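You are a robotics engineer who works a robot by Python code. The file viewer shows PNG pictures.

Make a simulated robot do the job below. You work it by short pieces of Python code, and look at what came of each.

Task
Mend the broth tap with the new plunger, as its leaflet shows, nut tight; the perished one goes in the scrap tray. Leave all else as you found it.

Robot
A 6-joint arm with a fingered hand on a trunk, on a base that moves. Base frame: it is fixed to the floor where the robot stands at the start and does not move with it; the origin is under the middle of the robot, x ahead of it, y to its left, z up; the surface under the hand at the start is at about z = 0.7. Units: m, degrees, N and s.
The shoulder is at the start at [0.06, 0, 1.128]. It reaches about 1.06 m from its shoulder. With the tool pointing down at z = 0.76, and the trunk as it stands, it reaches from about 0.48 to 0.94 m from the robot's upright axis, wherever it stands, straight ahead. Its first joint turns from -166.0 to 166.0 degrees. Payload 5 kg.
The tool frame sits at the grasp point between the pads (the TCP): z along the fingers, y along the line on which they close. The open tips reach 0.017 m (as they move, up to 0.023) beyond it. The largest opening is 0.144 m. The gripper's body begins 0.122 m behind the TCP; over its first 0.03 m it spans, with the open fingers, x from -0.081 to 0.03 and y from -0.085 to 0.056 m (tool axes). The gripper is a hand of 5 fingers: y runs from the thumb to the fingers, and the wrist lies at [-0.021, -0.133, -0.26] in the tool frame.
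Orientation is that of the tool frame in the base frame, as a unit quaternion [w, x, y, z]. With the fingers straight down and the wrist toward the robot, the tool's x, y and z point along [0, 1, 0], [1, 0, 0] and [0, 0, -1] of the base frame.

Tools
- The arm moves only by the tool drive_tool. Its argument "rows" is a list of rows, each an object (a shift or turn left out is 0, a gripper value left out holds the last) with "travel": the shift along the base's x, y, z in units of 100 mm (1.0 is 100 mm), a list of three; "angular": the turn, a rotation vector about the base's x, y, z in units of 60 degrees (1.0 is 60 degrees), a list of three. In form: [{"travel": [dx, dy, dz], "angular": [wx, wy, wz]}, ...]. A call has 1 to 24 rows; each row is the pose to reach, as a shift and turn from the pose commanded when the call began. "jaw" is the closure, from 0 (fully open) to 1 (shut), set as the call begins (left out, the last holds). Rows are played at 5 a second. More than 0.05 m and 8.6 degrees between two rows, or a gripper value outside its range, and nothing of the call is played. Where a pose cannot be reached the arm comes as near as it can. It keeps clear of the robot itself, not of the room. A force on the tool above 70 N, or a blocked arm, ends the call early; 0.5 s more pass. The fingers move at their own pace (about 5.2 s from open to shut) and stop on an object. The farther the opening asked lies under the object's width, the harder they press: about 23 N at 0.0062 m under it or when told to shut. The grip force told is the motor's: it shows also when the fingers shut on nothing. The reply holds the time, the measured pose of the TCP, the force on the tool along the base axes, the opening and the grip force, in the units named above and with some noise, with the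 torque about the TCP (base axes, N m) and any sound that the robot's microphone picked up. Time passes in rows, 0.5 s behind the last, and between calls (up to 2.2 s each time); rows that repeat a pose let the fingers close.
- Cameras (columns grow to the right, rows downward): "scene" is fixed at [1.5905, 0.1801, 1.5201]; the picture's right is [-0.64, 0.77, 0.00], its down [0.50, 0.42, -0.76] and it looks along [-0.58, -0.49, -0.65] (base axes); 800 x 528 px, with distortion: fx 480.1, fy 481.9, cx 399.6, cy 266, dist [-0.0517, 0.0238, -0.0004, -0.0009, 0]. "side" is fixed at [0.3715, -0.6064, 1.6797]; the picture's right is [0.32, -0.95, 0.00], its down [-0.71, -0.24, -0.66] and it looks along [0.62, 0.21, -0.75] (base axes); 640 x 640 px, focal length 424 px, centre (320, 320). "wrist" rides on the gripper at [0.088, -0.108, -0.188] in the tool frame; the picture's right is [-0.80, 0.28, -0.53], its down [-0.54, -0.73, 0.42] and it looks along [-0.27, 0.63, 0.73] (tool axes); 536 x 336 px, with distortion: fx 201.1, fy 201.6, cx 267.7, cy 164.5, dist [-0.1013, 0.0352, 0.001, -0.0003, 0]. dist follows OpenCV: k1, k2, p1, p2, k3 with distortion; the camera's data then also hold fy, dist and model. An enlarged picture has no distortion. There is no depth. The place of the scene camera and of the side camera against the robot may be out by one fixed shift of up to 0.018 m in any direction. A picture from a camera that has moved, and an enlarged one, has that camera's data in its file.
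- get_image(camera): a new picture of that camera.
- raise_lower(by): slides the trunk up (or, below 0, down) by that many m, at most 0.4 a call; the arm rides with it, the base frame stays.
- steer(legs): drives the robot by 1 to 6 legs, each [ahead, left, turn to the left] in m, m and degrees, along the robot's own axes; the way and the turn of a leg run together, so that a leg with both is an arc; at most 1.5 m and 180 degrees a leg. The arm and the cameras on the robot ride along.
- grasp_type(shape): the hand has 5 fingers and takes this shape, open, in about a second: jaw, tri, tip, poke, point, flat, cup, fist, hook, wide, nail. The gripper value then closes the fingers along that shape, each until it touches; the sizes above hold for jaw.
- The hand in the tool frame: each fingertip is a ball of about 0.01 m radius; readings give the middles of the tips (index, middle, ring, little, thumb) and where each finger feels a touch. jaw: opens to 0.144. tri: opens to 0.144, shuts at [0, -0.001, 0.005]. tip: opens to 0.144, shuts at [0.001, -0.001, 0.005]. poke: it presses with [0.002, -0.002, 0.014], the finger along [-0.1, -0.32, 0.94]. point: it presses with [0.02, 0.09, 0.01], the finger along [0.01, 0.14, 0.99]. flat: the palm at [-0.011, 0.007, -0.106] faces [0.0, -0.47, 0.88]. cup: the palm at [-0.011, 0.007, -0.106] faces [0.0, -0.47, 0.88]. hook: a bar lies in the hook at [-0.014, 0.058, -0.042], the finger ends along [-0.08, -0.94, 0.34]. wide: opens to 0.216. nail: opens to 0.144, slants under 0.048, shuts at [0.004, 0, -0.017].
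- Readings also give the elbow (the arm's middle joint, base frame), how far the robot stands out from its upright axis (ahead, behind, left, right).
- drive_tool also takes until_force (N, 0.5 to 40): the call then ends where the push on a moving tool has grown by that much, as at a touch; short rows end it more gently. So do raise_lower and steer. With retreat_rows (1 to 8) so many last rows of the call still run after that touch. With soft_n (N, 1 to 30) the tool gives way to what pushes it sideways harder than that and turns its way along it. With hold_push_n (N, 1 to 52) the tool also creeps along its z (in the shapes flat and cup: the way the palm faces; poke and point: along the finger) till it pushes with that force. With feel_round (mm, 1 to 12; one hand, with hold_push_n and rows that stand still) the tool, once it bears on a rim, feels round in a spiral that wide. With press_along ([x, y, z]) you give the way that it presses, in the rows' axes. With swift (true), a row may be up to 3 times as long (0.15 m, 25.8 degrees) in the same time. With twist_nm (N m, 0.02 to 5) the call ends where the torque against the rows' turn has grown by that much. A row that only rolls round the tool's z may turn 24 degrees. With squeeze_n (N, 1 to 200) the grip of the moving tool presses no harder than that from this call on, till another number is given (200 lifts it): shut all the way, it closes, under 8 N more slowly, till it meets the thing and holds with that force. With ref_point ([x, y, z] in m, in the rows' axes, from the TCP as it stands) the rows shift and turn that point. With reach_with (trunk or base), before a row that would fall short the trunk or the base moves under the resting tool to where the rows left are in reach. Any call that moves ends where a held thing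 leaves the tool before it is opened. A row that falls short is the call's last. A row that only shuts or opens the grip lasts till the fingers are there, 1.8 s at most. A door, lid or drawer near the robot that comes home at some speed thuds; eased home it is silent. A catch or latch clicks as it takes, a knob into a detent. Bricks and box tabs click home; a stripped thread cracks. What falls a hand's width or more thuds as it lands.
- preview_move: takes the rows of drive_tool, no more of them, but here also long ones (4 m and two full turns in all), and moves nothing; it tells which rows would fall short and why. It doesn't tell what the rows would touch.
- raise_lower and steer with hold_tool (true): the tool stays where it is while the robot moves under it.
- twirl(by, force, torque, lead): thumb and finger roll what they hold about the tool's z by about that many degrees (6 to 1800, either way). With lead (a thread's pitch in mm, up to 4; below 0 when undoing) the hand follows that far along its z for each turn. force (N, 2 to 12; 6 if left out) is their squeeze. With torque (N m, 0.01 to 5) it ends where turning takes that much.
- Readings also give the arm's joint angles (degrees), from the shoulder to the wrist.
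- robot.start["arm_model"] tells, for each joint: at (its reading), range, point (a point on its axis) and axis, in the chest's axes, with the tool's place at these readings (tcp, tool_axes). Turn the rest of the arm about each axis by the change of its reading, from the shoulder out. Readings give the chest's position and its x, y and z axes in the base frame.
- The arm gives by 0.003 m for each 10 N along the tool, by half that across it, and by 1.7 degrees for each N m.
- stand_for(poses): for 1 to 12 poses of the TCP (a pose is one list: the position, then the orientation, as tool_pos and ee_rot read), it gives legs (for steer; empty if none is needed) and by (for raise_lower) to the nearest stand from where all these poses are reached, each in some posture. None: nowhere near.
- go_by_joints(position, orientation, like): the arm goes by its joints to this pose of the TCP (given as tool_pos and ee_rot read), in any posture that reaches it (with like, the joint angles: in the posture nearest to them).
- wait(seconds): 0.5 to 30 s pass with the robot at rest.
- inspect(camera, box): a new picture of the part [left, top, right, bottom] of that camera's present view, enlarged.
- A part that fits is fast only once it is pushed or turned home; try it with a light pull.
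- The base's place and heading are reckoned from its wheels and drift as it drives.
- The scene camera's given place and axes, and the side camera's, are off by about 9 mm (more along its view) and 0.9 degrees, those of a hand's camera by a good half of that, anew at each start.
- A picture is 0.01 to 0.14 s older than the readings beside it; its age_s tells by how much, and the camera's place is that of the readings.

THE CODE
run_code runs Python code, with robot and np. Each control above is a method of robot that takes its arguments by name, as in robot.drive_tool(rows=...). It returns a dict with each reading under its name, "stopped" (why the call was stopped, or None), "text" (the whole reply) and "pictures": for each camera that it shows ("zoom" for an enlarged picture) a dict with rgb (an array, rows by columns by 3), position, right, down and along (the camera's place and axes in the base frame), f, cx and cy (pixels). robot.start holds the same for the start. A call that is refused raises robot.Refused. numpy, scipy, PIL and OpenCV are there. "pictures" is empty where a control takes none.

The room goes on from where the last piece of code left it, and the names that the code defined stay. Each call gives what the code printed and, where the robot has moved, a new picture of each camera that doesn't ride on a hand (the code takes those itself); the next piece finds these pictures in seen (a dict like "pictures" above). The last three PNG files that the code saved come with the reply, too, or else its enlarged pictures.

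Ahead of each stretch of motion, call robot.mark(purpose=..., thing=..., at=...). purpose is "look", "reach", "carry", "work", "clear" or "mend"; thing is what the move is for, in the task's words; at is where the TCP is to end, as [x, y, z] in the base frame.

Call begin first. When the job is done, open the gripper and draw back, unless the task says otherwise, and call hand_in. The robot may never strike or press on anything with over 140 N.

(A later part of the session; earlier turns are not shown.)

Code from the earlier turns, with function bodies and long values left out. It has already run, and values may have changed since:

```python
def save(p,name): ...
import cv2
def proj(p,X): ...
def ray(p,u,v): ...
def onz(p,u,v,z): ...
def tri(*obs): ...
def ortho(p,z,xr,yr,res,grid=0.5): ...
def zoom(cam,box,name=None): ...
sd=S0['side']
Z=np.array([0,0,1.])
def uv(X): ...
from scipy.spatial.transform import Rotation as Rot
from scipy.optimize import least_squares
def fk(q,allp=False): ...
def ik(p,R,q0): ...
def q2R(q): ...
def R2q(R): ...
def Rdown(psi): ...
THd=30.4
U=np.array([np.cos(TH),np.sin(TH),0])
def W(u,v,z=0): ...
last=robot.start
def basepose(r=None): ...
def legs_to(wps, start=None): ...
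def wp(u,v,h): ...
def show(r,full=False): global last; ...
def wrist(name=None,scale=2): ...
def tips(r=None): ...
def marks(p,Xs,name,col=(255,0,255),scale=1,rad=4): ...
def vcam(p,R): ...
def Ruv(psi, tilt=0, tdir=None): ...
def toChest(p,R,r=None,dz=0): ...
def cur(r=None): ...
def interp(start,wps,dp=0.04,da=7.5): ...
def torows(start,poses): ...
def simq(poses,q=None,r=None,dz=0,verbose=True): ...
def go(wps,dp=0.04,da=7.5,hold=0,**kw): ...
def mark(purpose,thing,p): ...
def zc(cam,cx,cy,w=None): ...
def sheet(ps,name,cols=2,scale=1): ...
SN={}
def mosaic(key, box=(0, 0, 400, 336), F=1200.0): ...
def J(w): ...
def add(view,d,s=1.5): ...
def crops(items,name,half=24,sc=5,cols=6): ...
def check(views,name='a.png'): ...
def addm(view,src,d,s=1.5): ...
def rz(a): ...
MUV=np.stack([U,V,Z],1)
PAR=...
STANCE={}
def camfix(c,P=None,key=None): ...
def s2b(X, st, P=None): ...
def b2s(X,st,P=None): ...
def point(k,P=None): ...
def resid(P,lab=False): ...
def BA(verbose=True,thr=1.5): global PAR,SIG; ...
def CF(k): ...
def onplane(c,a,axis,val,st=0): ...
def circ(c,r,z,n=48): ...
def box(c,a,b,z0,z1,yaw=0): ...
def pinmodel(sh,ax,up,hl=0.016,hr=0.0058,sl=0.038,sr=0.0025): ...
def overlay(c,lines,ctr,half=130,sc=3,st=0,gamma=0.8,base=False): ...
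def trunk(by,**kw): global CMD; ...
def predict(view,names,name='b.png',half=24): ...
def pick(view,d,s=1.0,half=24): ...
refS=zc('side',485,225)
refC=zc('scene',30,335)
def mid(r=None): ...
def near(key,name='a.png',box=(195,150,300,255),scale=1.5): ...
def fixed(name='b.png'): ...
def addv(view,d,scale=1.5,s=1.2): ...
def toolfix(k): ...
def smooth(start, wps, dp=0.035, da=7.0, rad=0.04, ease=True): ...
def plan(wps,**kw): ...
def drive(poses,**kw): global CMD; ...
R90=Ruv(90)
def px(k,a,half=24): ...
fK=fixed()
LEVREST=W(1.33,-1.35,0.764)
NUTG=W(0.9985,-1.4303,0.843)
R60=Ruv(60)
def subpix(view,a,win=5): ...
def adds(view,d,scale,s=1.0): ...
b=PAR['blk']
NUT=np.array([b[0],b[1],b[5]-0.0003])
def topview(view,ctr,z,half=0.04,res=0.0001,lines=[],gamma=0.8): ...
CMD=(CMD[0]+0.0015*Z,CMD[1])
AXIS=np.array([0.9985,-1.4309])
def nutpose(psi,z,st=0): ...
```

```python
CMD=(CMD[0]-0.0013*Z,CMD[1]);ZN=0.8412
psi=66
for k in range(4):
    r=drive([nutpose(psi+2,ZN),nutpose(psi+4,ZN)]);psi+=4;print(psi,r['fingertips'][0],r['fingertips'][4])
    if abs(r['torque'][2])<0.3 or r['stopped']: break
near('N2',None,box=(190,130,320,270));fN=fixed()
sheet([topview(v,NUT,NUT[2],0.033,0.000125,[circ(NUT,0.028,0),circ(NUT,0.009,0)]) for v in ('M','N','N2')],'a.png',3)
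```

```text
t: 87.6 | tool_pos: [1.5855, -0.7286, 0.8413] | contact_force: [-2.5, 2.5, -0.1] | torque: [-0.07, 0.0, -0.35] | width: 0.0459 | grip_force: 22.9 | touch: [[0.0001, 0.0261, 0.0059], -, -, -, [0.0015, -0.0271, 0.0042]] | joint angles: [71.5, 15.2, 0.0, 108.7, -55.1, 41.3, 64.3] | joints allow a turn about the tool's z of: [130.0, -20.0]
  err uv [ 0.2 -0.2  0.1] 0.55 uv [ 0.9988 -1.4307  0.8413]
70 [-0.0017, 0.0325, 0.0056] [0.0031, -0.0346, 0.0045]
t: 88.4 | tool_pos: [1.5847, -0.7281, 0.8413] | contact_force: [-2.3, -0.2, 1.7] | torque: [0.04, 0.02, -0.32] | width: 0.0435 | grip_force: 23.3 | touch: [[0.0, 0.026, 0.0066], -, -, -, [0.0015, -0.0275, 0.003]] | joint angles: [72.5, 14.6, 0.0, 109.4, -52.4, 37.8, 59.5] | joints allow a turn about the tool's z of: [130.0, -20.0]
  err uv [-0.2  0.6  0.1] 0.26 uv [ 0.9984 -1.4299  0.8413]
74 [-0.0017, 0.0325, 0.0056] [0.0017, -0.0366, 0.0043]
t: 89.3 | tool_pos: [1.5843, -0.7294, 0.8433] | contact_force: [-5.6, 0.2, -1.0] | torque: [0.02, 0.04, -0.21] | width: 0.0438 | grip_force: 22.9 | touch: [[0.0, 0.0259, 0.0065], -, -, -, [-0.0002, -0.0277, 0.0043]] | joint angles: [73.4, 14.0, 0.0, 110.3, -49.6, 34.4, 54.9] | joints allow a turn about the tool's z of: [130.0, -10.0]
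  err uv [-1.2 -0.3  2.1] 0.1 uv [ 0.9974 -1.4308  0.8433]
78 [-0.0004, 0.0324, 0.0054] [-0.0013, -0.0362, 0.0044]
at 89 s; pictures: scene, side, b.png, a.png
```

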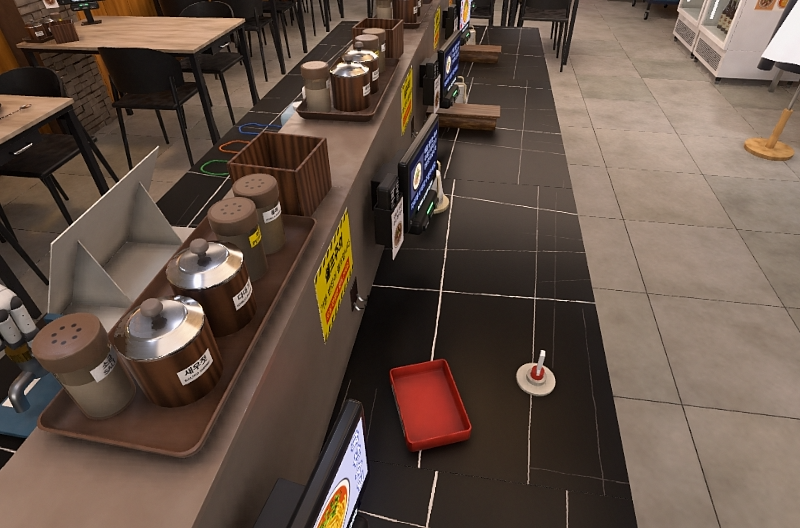

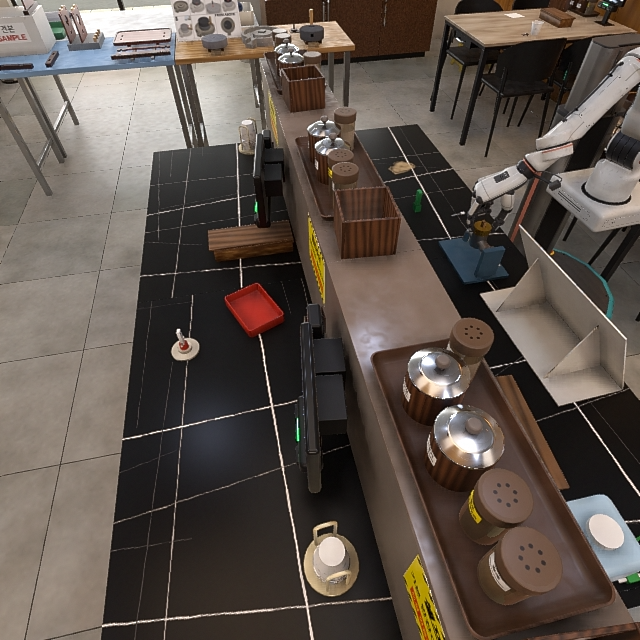

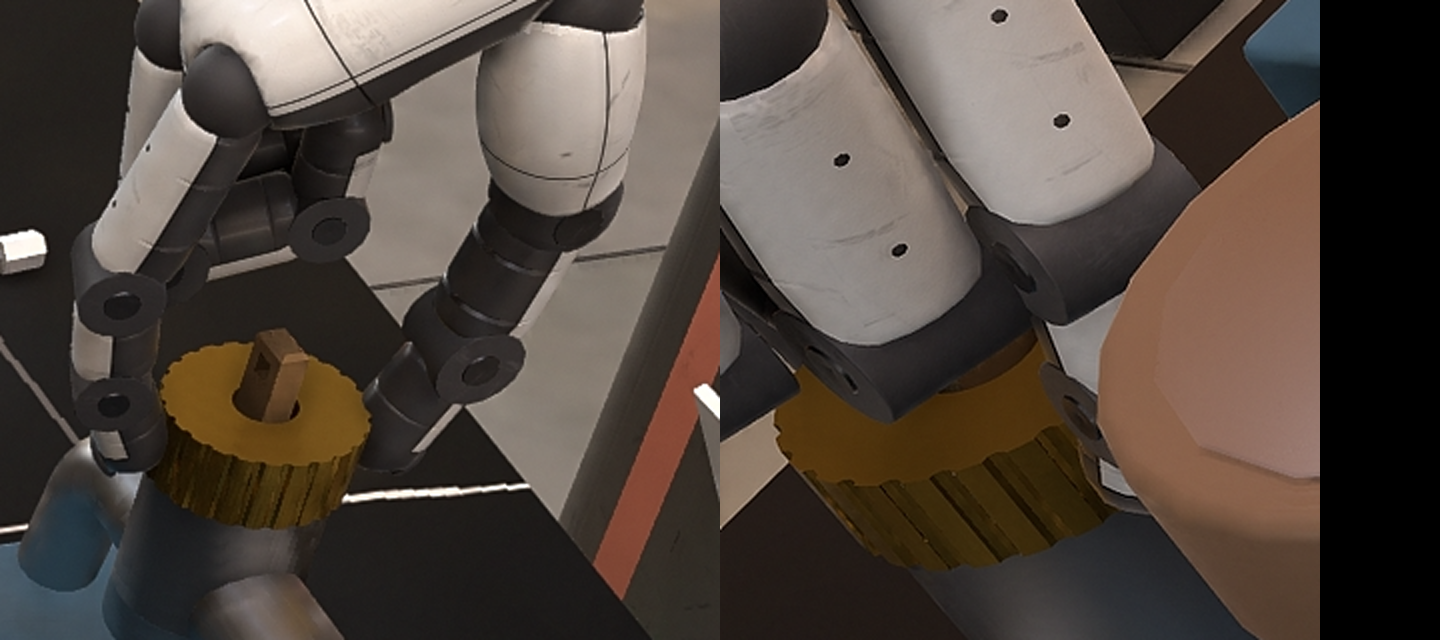

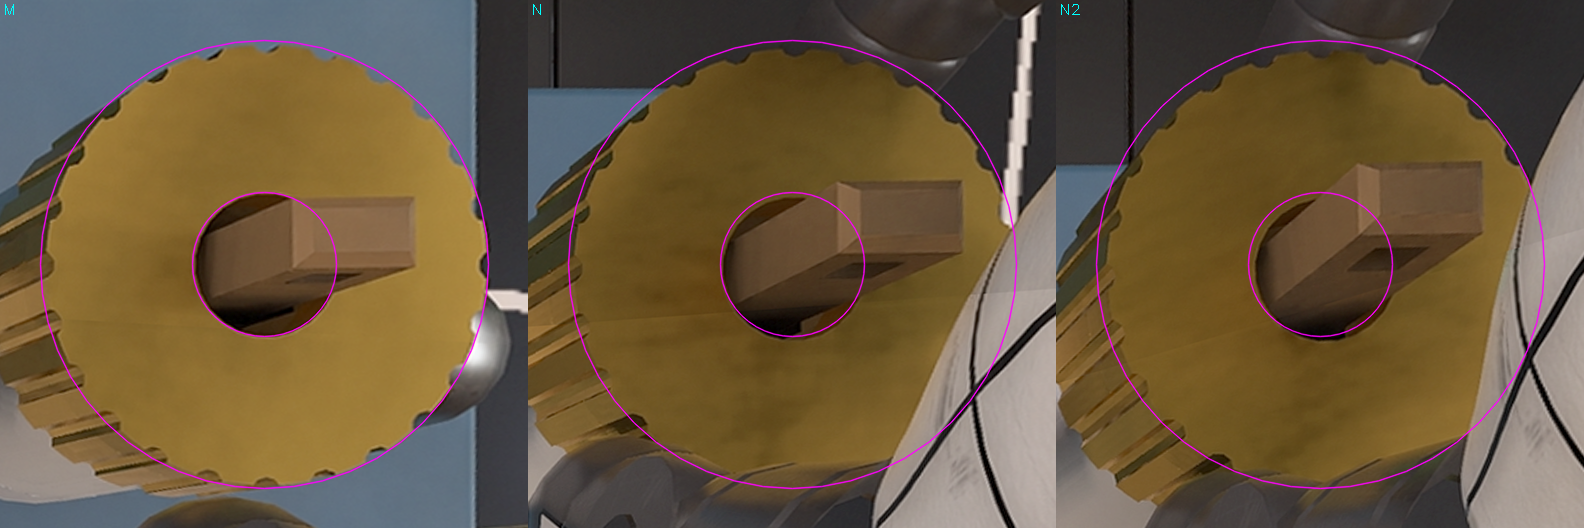

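```python
r=show(robot.twirl(by=-360,force=9,lead=-2),True)
near('N3',None,box=(190,130,320,270));fN=fixed()
sheet([topview(v,NUT,NUT[2]+dz,0.033,0.000125,[circ(NUT,0.028,0),circ(NUT,0.009,0)]) for v,dz in (('N2',0),('N3',0),('N3',0.002))],'a.png',3)
```

```text
t: 150.3
tool_pos: [1.5855, -0.7303, 0.8464]
ee_rot: [0.01, -0.076, 0.997, -0.002]
contact_force: [0.2, 0.5, 0.1]
mean force: [-0.26, -0.13, -0.37]
torque: [-0.02, 0.0, 0.0]
width: 0.0579
grip_force: 0.2
shape: tip
fingertips: [[-0.0008, 0.0396, 0.0056], [-0.0129, -0.0064, -0.068], [-0.0345, -0.01, -0.0826], [-0.0532, -0.0101, -0.0915], [0.0001, -0.0418, 0.0041]]
joint angles: [70.8, 15.4, 0.0, 107.5, -55.6, 44.6, 63.4]
elbow: [1.9164, -1.0771, 1.2997]
trunk travel left (down, up): [-0.377, 0.213]
robot x, y, heading: [2.0736, -1.1268, -145.9]
stands out: [0.337, 0.319, 0.319, 0.67]
chest position: [2.0715, -1.1213, 0.9675]
chest axes: [[-0.8285, -0.56, 0.0], [0.56, -0.8285, 0.001], [-0.0006, 0.0009, 1.0]]
fingers rolled: -350.0
strokes: 6
at 150 s; pictures: scene, side, b.png, a.png
```

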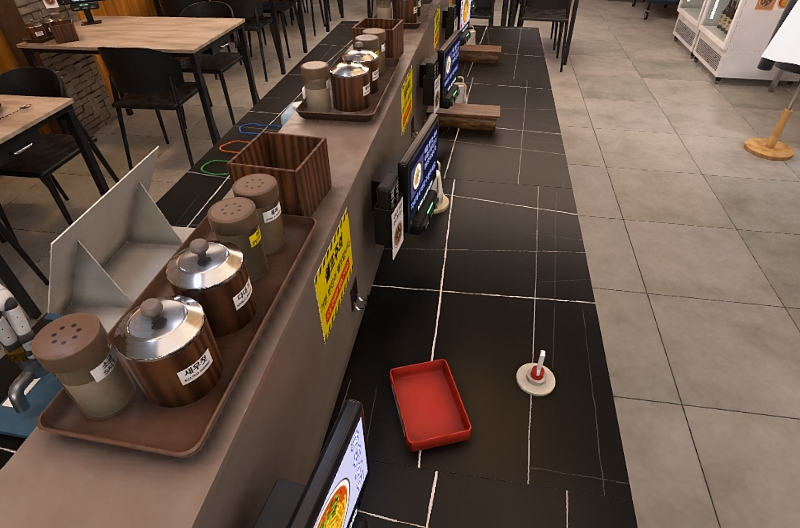

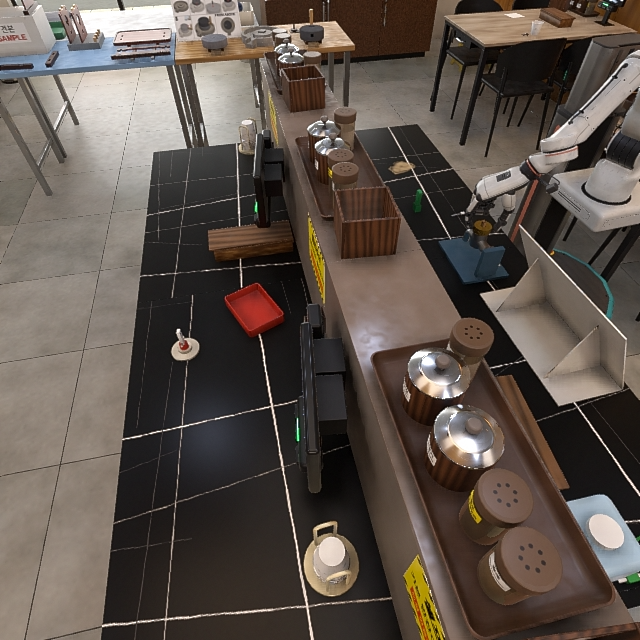

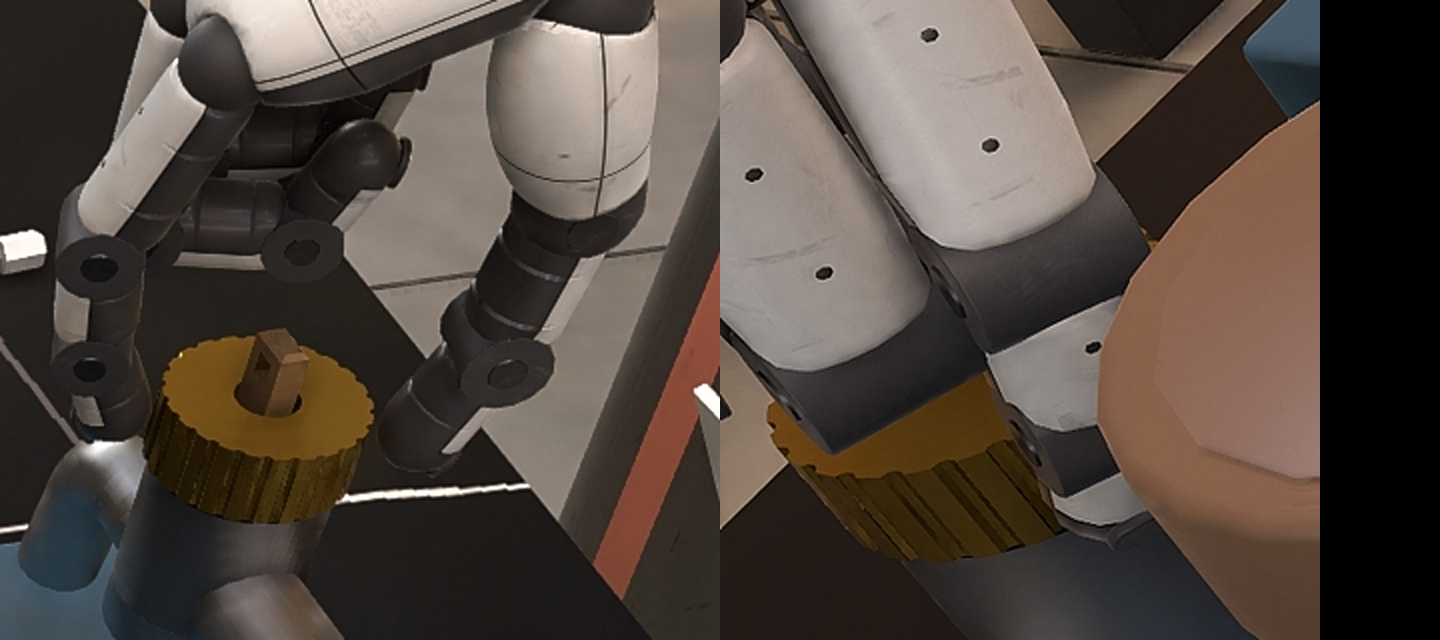

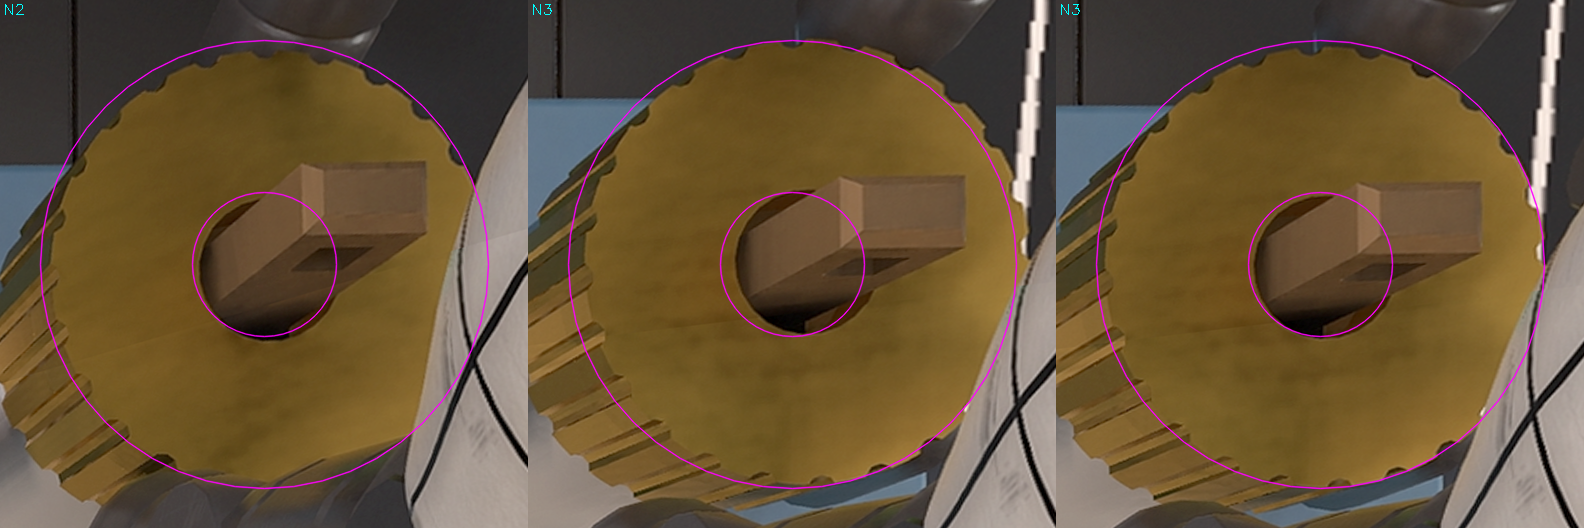

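```python
def psi_of(R): return (np.degrees(np.arctan2(R[1,1],R[0,1]))-THd+90)%360-90
p,R=toolfix('N3');print(p@MUV,uv(cur()[0]),psi_of(R),psi_of(cur()[1]),R[:,2],cur()[1][:,2])
CMD=((p+cur()[0])/2,Rot.from_matrix([R,cur()[1]]).mean().as_matrix())
def turnposes(a0,a1,z0,z1,st=0,da=7.5):
    n=int(np.ceil(abs(a1-a0)/da))+1;w=np.ones(n);w[0]=w[-1]=0.5;s=np.cumsum(w)/w.sum()
    return [nutpose(a0+(a1-a0)*x,z0+(z1-z0)*x,st) for x in s]
ps=interp(CMD,[nutpose(40,0.8448)])
print(robot.preview_move(rows=torows(CMD,[ps[-1]]+turnposes(40,190,0.8448,0.8468)))['text'])
Q,E=simq(ps+turnposes(40,190,0.8448,0.8468))
```

```text
[ 0.99987    -1.43245695  0.84667685] [ 0.998 -1.432  0.846] 68.20744043285507 68.31520378438387 [ 0.02065279 -0.00175602 -0.99978517] [ 0.02024625 -0.00246827 -0.99979198]
every row is in reach
fingertips at the last pose, as now bent (base frame): [[1.555, -0.755, 0.84], [1.581, -0.716, 0.914], [1.57, -0.697, 0.928], [1.558, -0.683, 0.937], [1.616, -0.703, 0.841]]
[ 0.999 -1.432  0.846] [ 69.  17.   0. 105. -58.  51.  69.] 0.0
[ 0.999 -1.431  0.846] [ 68.  19.   0. 103. -60.  57.  74.] 0.0
[ 0.999 -1.431  0.845] [ 67.  21.   0. 100. -61.  63.  78.] 0.0
[ 0.999 -1.431  0.845] [ 67.  23.   0.  97. -62.  69.  81.] 0.0
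[ 0.999 -1.431  0.845] [ 67.  22.   0.  99. -62.  66.  80.] 0.0
[ 0.999 -1.431  0.845] [ 68.  19.   0. 102. -61.  59.  76.] 0.0
[ 0.999 -1.431  0.845] [ 69.  17.   0. 105. -59.  52.  72.] 0.0
[ 0.999 -1.431  0.845] [ 71.  16.   0. 107. -56.  45.  67.] 0.0
[ 0.999 -1.431  0.845] [ 72.  14.   0. 109. -52.  38.  59.] 0.0
[ 0.999 -1.431  0.845] [ 74.  13.   0. 111. -46.  32.  50.] 0.0
[ 0.999 -1.431  0.845] [ 76.  13.   0. 111. -36.  27.  36.] 0.0
[ 0.998 -1.431  0.846] [ 78.  13.   0. 112. -22.  23.  17.] 0.0
[ 0.998 -1.431  0.846] [ 80.  13.   0. 111.  -5.  22.  -7.] 0.0
[ 0.998 -1.431  0.846] [ 82.  13.   0. 111.  12.  24. -31.] 0.0
[ 0.998 -1.431  0.846] [ 84.  14.   0. 109.  23.  28. -50.] 0.0
[ 0.998 -1.431  0.846] [ 86.  16.   0. 107.  29.  33. -66.] 0.0
[ 0.998 -1.431  0.846] [ 88.  17.   0. 105.  31.  39. -78.] 0.0
[ 0.998 -1.431  0.846] [ 89.  19.   0. 102.  31.  46. -88.] 0.0
[ 0.998 -1.431  0.846] [ 90.  22.   0.  99.  30.  53. -97.] 0.0
[ 0.998 -1.431  0.846] [  90.   24.    0.   96.   28.   59. -105.] 0.0
[ 0.998 -1.431  0.846] [  91.   27.    0.   92.   25.   66. -112.] 0.0
[ 0.998 -1.431  0.847] [  91.   29.    0.   88.   21.   73. -119.] 0.0
[ 0.998 -1.431  0.847] [  91.   32.    0.   83.   18.   80. -126.] 0.0
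[ 0.998 -1.431  0.847] [  91.   35.    0.   79.   13.   87. -133.] 0.0
[ 0.998 -1.431  0.847] [  91.   36.    0.   77.   11.   91. -136.] 0.0
at 150 s; pictures: scene, side
```

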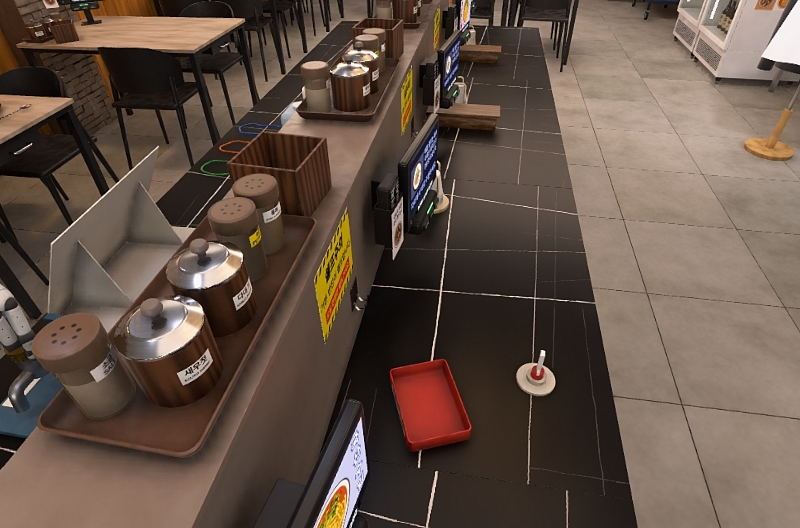

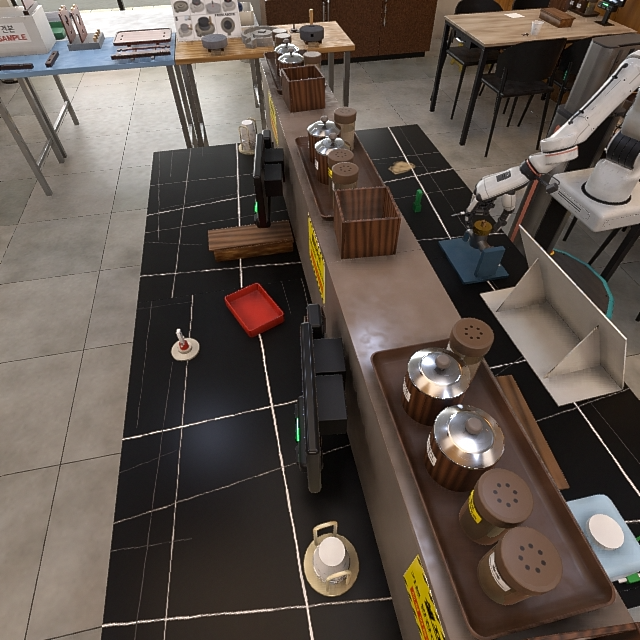

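```python
mark('work','nut',nutpose(190,0.847)[0])
r=drive(ps,jaw=J(0.064))
m=cur();ea=Rot.from_matrix(m[1]@CMD[1].T).as_rotvec();print(np.degrees(ea))
if np.degrees(np.linalg.norm(ea))<0.6 and np.linalg.norm(m[0]-CMD[0])<0.0025:
    drive([CMD]*4,jaw=1.0,squeeze_n=14)
    ps=turnposes(40,190,0.8448,0.8470);drive(ps+[ps[-1]]*2)
    fN=fixed();wrist('a.png')
```

```text
t: 151.6 | tool_pos: [1.5849, -0.7284, 0.8436] | contact_force: [0.4, 0.3, 0.3] | torque: [-0.03, -0.02, 0.0] | width: 0.0626 | grip_force: 0.1 | joint angles: [66.6, 22.6, 0.0, 97.9, -62.4, 68.4, 81.7] | joints allow a turn about the tool's z of: [90.0, -50.0]
  err uv [-0.4  0.4 -1.2] 0.27 uv [ 0.9984 -1.4303  0.8436]
[0.03899435 0.22575319 0.14806845]
t: 153.7 | tool_pos: [1.585, -0.7288, 0.8431] | contact_force: [-0.4, -2.4, -0.5] | mean force: [-0.53, -1.12, -0.04] | torque: [0.03, 0.01, 0.0] | width: 0.05 | grip_force: 14.1 | touch: [[0.0014, 0.027, 0.0056], -, -, -, [-0.0011, -0.0256, 0.0038]] | joint angles: [66.6, 22.7, 0.0, 97.9, -62.4, 68.4, 81.6] | joints allow a turn about the tool's z of: [90.0, -50.0]
  err uv [-0.5 -0.  -1.7] 0.31 uv [ 0.9983 -1.4307  0.8431]
t: 158.5 | tool_pos: [1.5858, -0.7306, 0.8455] | contact_force: [2.0, -1.5, -1.4] | mean force: [1.39, -2.33, -1.14] | torque: [-0.01, 0.02, -0.03] | width: 0.0465 | grip_force: 14.6 | touch: [[0.002, 0.0271, 0.0055], -, -, -, [-0.0007, -0.0261, 0.0043]] | joint angles: [90.7, 35.8, 0.0, 77.3, 11.4, 90.1, -136.2] | joints allow a turn about the tool's z of: [70.0, -30.0]
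  err uv [-0.  -1.7 -1.5] 0.32 uv [ 0.9981 -1.4326  0.8455]
at 159 s; pictures: scene, side, b.png, a.png
```

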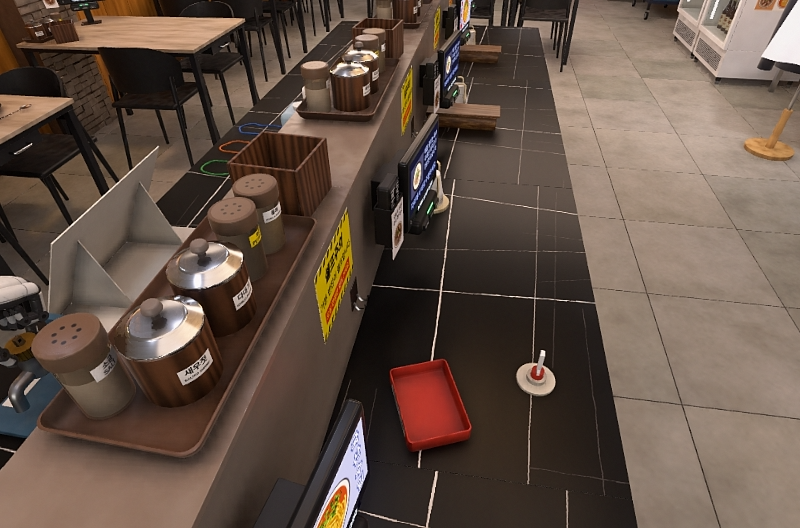

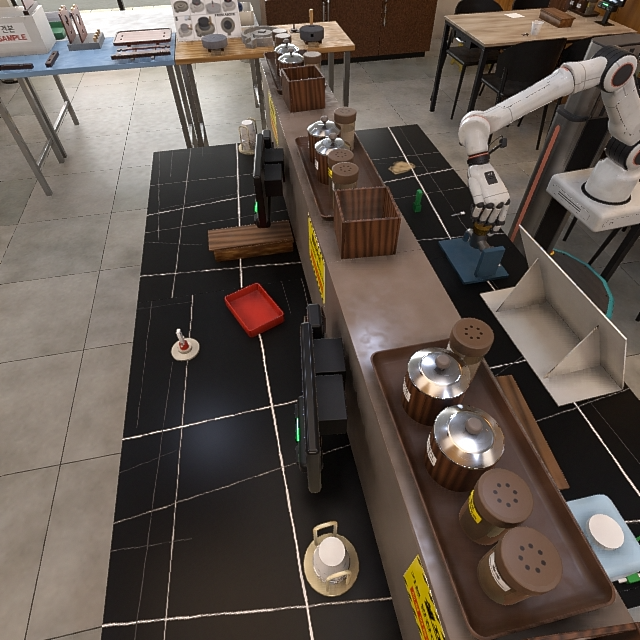

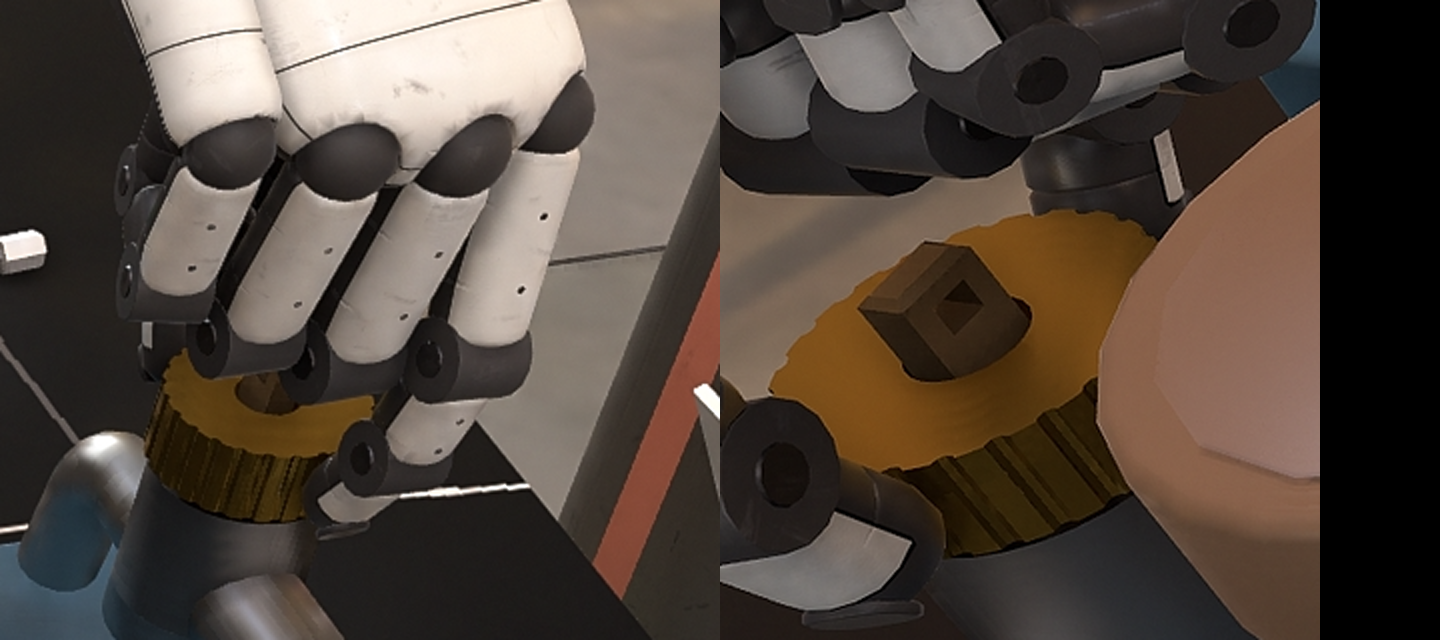

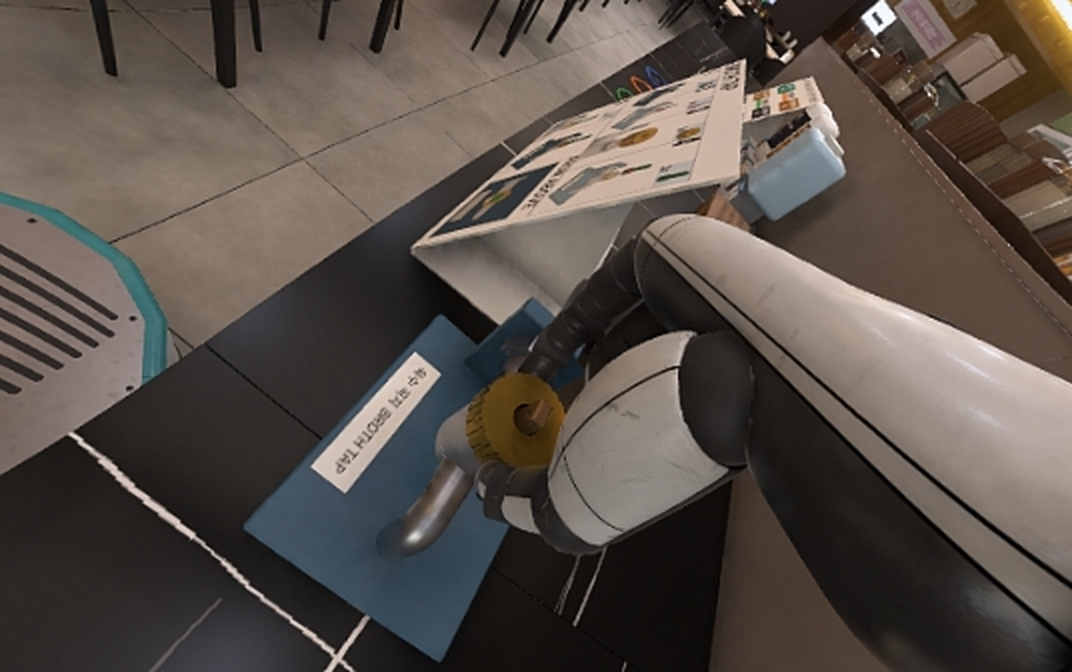

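```python
CMD=(CMD[0]-0.0013*Z,CMD[1])
O=mosaic('O',(110,20,390,336))
predict('O',['L1','L2','L3','L4','Cx','Cge'])
# rectified leaflet
cA=CF('A');tr=b2s(tri((cA,877,226),(CF('I'),58,12))[0],0);br=onplane(cA,(511,880),2,0.705);print(tr,br)
def leaflet(c,st=0,res=0.0004):
    e=(tr-br);Lh=np.linalg.norm(e);e/=Lh;a,h=np.meshgrid(np.arange(-0.44,0.01,res),np.arange(Lh+0.02,-0.02,-res))
    X=br+a[...,None]*np.array([1,0,0])+h[...,None]*e;m=np.nan_to_num(proj(c,s2b(X.reshape(-1,3),st)),nan=-9).reshape(a.shape+(2,)).astype(np.float32)
    return cv2.remap(c['rgb'],m[...,0],m[...,1],cv2.INTER_CUBIC)
sheet([leaflet(CF('O'))],'a.png',1)
crops([(refS,a,k) for k,a in {'kt_pp':(287,267),'kt_mp':(312,293),'kt_mm':(348,289),'kb_mp':(301,339),'kb_mm':(338,335),'kb_pp':(277,313),'Cge':(165,366),'Cx':(107,394)}.items()]+[(refC,a,k) for k,a in {'kt_pp':(77,299),'kt_mp':(151,228),'kt_pm':(15,290),'kb_pp':(122,355),'kb_mp':(193,283),'kb_pm':(59,347)}.items()],'c.png',half=12,sc=10)
```

```text
[ 0.8407673  -1.4257162   0.96424455] [ 0.84827796 -1.57794575  0.705     ]
at 159 s; pictures: b.png, a.png, c.png
```

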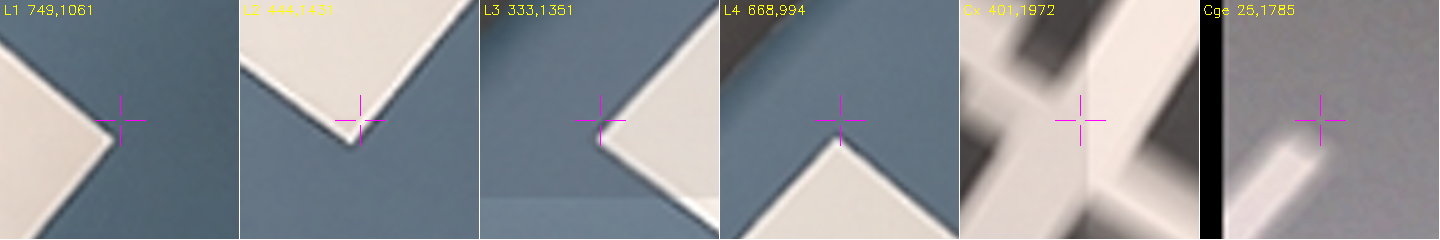

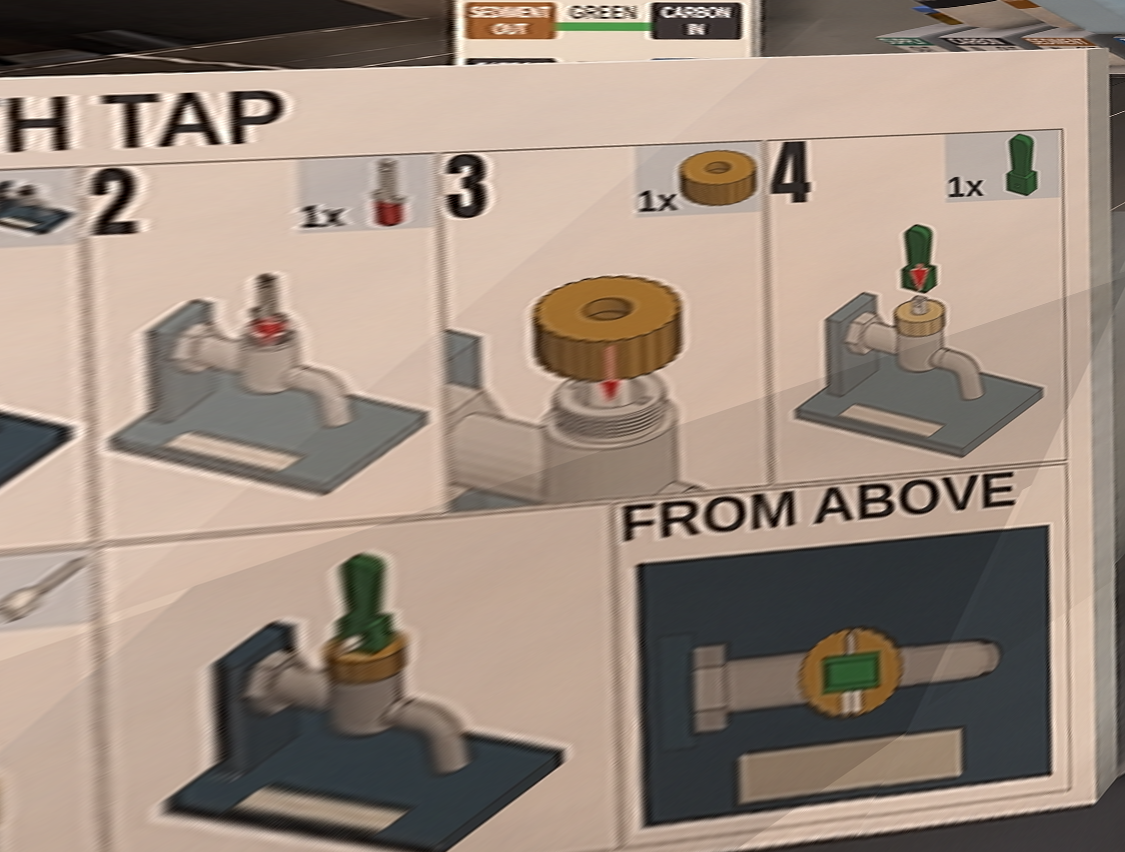

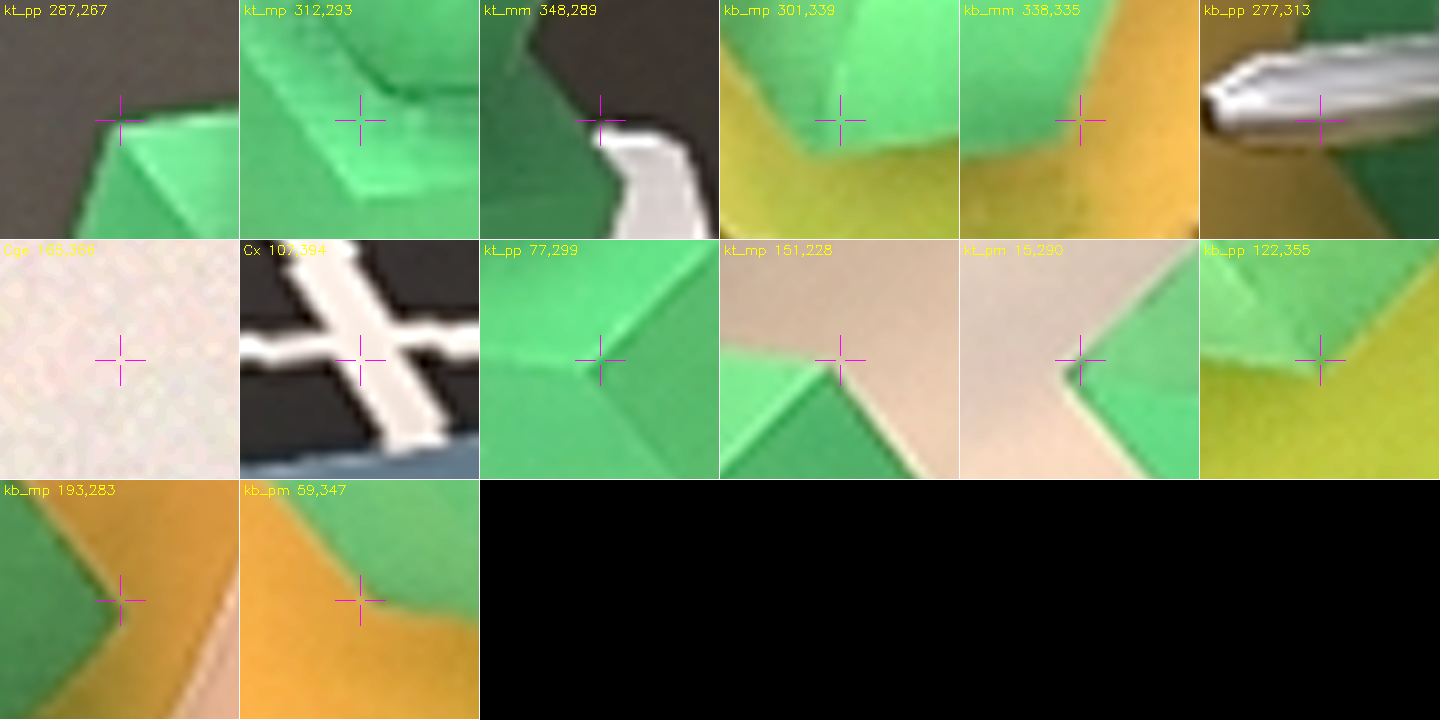

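```python
pick('O',{'L1':(116,141),'L2':(351,147),'L3':(595,138),'L4':(838,133),'Cx':(1075,140,3),'Cge':(1313,141,2)})
BA(False);print({k:np.round(PAR[k],4) for k in ('mp','mr','blk','lab','zc')})
b=PAR['blk'];NUT=np.array([b[0],b[1],b[5]]);AXIS=NUT[:2].copy()
def leaflet(c,st=0,res=0.0005):
    e=(tr-br);Lh=np.linalg.norm(e);e/=Lh;a,h=np.meshgrid(np.arange(-0.60,0.01,res),np.arange(Lh+0.02,-0.03,-res))
    X=br+a[...,None]*np.array([1,0.03,0])+h[...,None]*e;m=np.nan_to_num(proj(c,s2b(X.reshape(-1,3),st)),nan=-9).reshape(a.shape+(2,)).astype(np.float32)
    return cv2.remap(c['rgb'],m[...,0],m[...,1],cv2.INTER_CUBIC)
sheet([leaflet(CF('O'))],'a.png',1)
FO={'side':(refS,{'kt_pp':(286.1,267.6),'kt_mp':(311.8,301),'kb_mp':(298.3,342.7),'kb_mm':(335.9,337.2),'Cx':(106.8,392)}),
    'scene':(refC,{'kt_pp':(75.9,300),'kt_mp':(149.8,228.2),'kt_pm':(13.2,291.3),'kb_pp':(121.5,356.8),'kb_mp':(193.4,284.2),'kb_pm':(61,347.8)})}
def fixc(c,x):
    M=Rot.from_matrix(np.stack([c['right'],c['down'],c['along']],1)).as_matrix();M=Rot.from_rotvec(x[3:]).as_matrix()@M
    o=dict(c);o.update(position=c['position']+x[:3],right=M[:,0],down=M[:,1],along=M[:,2]);return o
FX={}
for k,(c,d) in FO.items():
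    f=lambda x:np.r_[np.concatenate([proj(fixc(c,x),s2b(point(n),0))-a for n,a in d.items()])/0.5,x[:3]/0.05]
    s=least_squares(f,np.zeros(6));FX[k]=s.x;print(k,np.round(s.x,4),np.round(s.fun,1))
def FC(c): return fixc(c,FX['side' if c['position'][0]<1 else 'scene'])
def nutlines(z): return [circ(NUT,0.0275,z),circ(NUT,0.009,z),circ(NUT,0.0275,z-0.02)[18:42]]
sheet([overlay(FC(fK[1]),nutlines(NUT[2])[:2],NUT,85,3),overlay(FC(fN[1]),nutlines(NUT[2]+0.003)[:2],NUT,85,3),overlay(FC(fK[0]),nutlines(NUT[2]),NUT,85,3)],'b.png',3)
```

```text
{'mp': array([ 0.0077, -0.0031,  0.0051]), 'mr': array([-0.0003,  0.0042, -0.0028]), 'blk': array([ 0.9987, -1.4308, -0.1823,  0.015 ,  0.0111,  0.8476,  0.8743]), 'lab': array([ 0.9987, -1.4887,  0.7174, -0.0512,  0.0601,  0.0151]), 'zc': array([0.7009])}
side [-0.0154  0.0076  0.004   0.0103  0.0071 -0.0048] [ 0.3  0.5 -0.1  0.1 -1.1 -0.3  1.  -0.4 -0.1  0.  -0.3  0.2  0.1]
scene [-0.0188  0.0199 -0.0044 -0.0163 -0.0064 -0.0061] [-0.7  0.1  0.6  0.3  0.2  1.   0.5 -1.6  0.5  0.2 -1.  -0.1 -0.4  0.4 -0.1]
at 159 s; pictures: a.png, b.png
```

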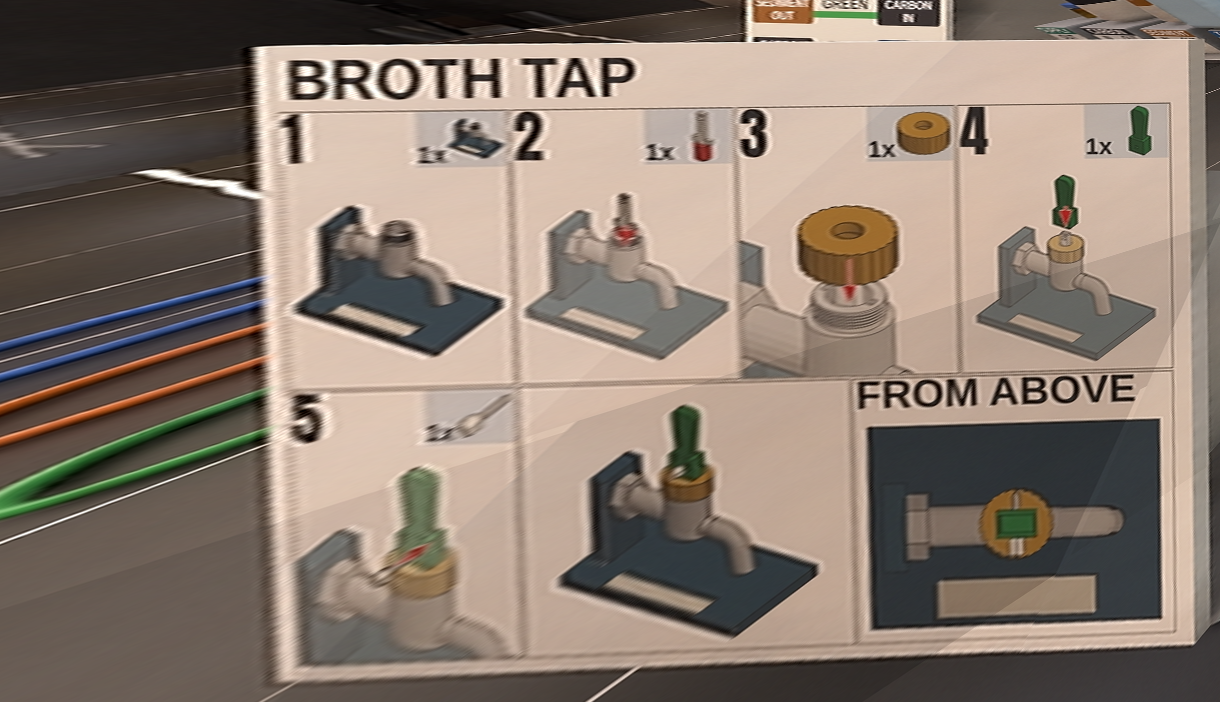

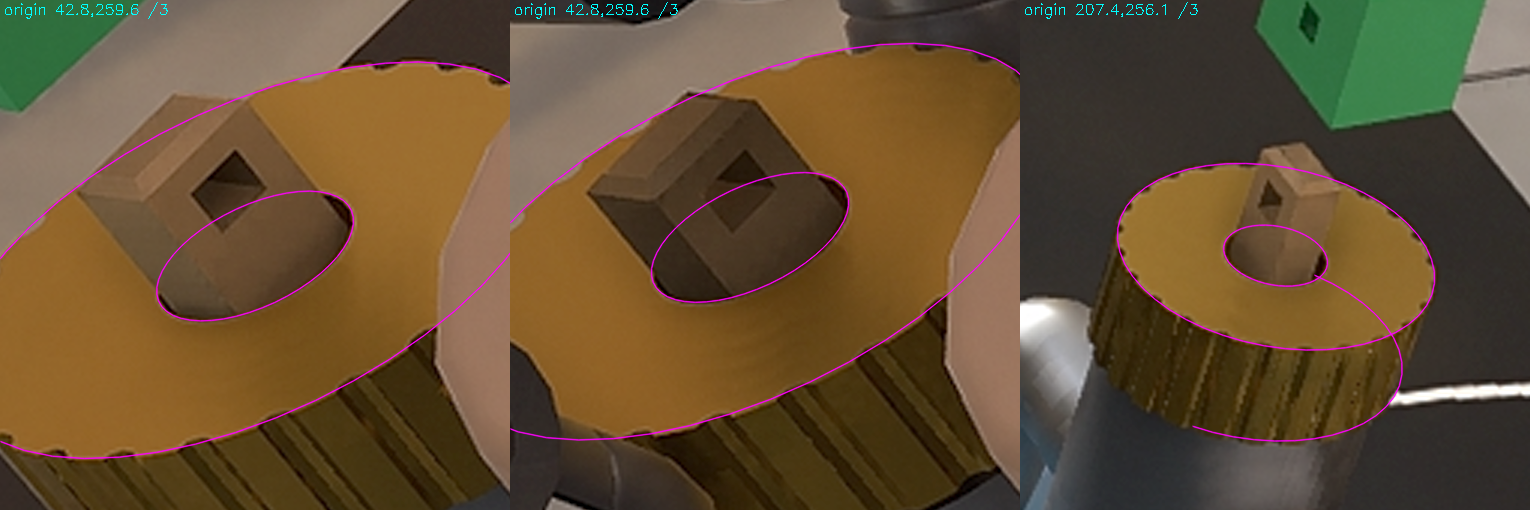

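```python
def nutz(f,lo=-0.002,hi=0.02):
    # height of the nut's top face above its tight place, by the best edge match in the fixed cameras
    out=[]
    for c0 in f:
        c=FC(c0);im=cv2.GaussianBlur(c['rgb'].astype(np.float32),(0,0),0.8);y=im[...,0]-im[...,2];best=[]
        dzs=np.arange(lo,hi,0.00005)
        def smp(r,z): x=proj(c,s2b(circ(NUT,r,z,200),0)).astype(np.float32);return cv2.remap(y,x[None,:,0],x[None,:,1],cv2.INTER_LINEAR)[0]
        for dz in dzs:
            z=NUT[2]+dz;best.append(np.clip(smp(0.0268,z)-smp(0.0278,z),0,60).mean()+0.5*np.clip(smp(0.0095,z)-smp(0.0085,z),0,60).mean())
        out.append(round(dzs[int(np.argmax(best))]*1000,2))
    return out
print(nutz(fK),nutz(fN))
def regrip(a0,a1,z,st=0,sq=14):
    drive([CMD]*2+turnposes(a0,a1,(CMD[0])[2] if not st else b2s(CMD[0],st)[2],z,st,da=8.3),jaw=J(0.065))
    drive([CMD]*4,jaw=1.0,squeeze_n=sq)
regrip(190,40,0.8455)
ps=turnposes(40,190,0.8455,0.8480);drive(ps+[ps[-1]]*2)
fN=fixed();print(nutz(fN))
```

```text
[np.float64(-0.15), np.float64(-0.05)] [np.float64(2.75), np.float64(2.8)]
t: 164.3 | tool_pos: [1.5853, -0.7292, 0.8459] | contact_force: [0.2, 0.0, 0.5] | torque: [0.01, -0.02, -0.01] | width: 0.0634 | grip_force: 0.0 | joint angles: [66.6, 22.3, 0.0, 97.9, -62.4, 68.6, 81.5] | joints allow a turn about the tool's z of: [90.0, -50.0]
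  err uv [-0.7 -0.6  0.4] 0.38 uv [ 0.9983 -1.4312  0.8459]
t: 166.4 | tool_pos: [1.5852, -0.7296, 0.8456] | contact_force: [-0.8, -0.9, 0.9] | mean force: [-0.2, -0.66, 0.24] | torque: [-0.02, 0.0, -0.03] | width: 0.0473 | grip_force: 13.8 | touch: [[0.0001, 0.0264, 0.0067], -, -, -, [0.0001, -0.0269, 0.0042]] | joint angles: [66.6, 22.4, 0.0, 97.9, -62.3, 68.6, 81.3] | joints allow a turn about the tool's z of: [90.0, -50.0]
  err uv [-1.  -0.9  0.1] 0.27 uv [ 0.9981 -1.4315  0.8456]
t: 171.2 | tool_pos: [1.5861, -0.7294, 0.8468] | contact_force: [1.9, -1.1, -3.9] | mean force: [1.68, -2.07, -2.82] | torque: [-0.03, 0.02, -0.09] | width: 0.0472 | grip_force: 14.3 | touch: [[0.0014, 0.0268, 0.006], -, -, -, [-0.0018, -0.0277, 0.0034]] | joint angles: [90.7, 36.0, 0.0, 76.8, 11.1, 90.7, -136.2] | joints allow a turn about the tool's z of: [70.0, -30.0]
  err uv [ 0.6 -0.9 -1.2] 0.27 uv [ 0.9989 -1.4317  0.8468]
[np.float64(3.65), np.float64(3.65)]
at 171 s; pictures: scene, side, b.png
```

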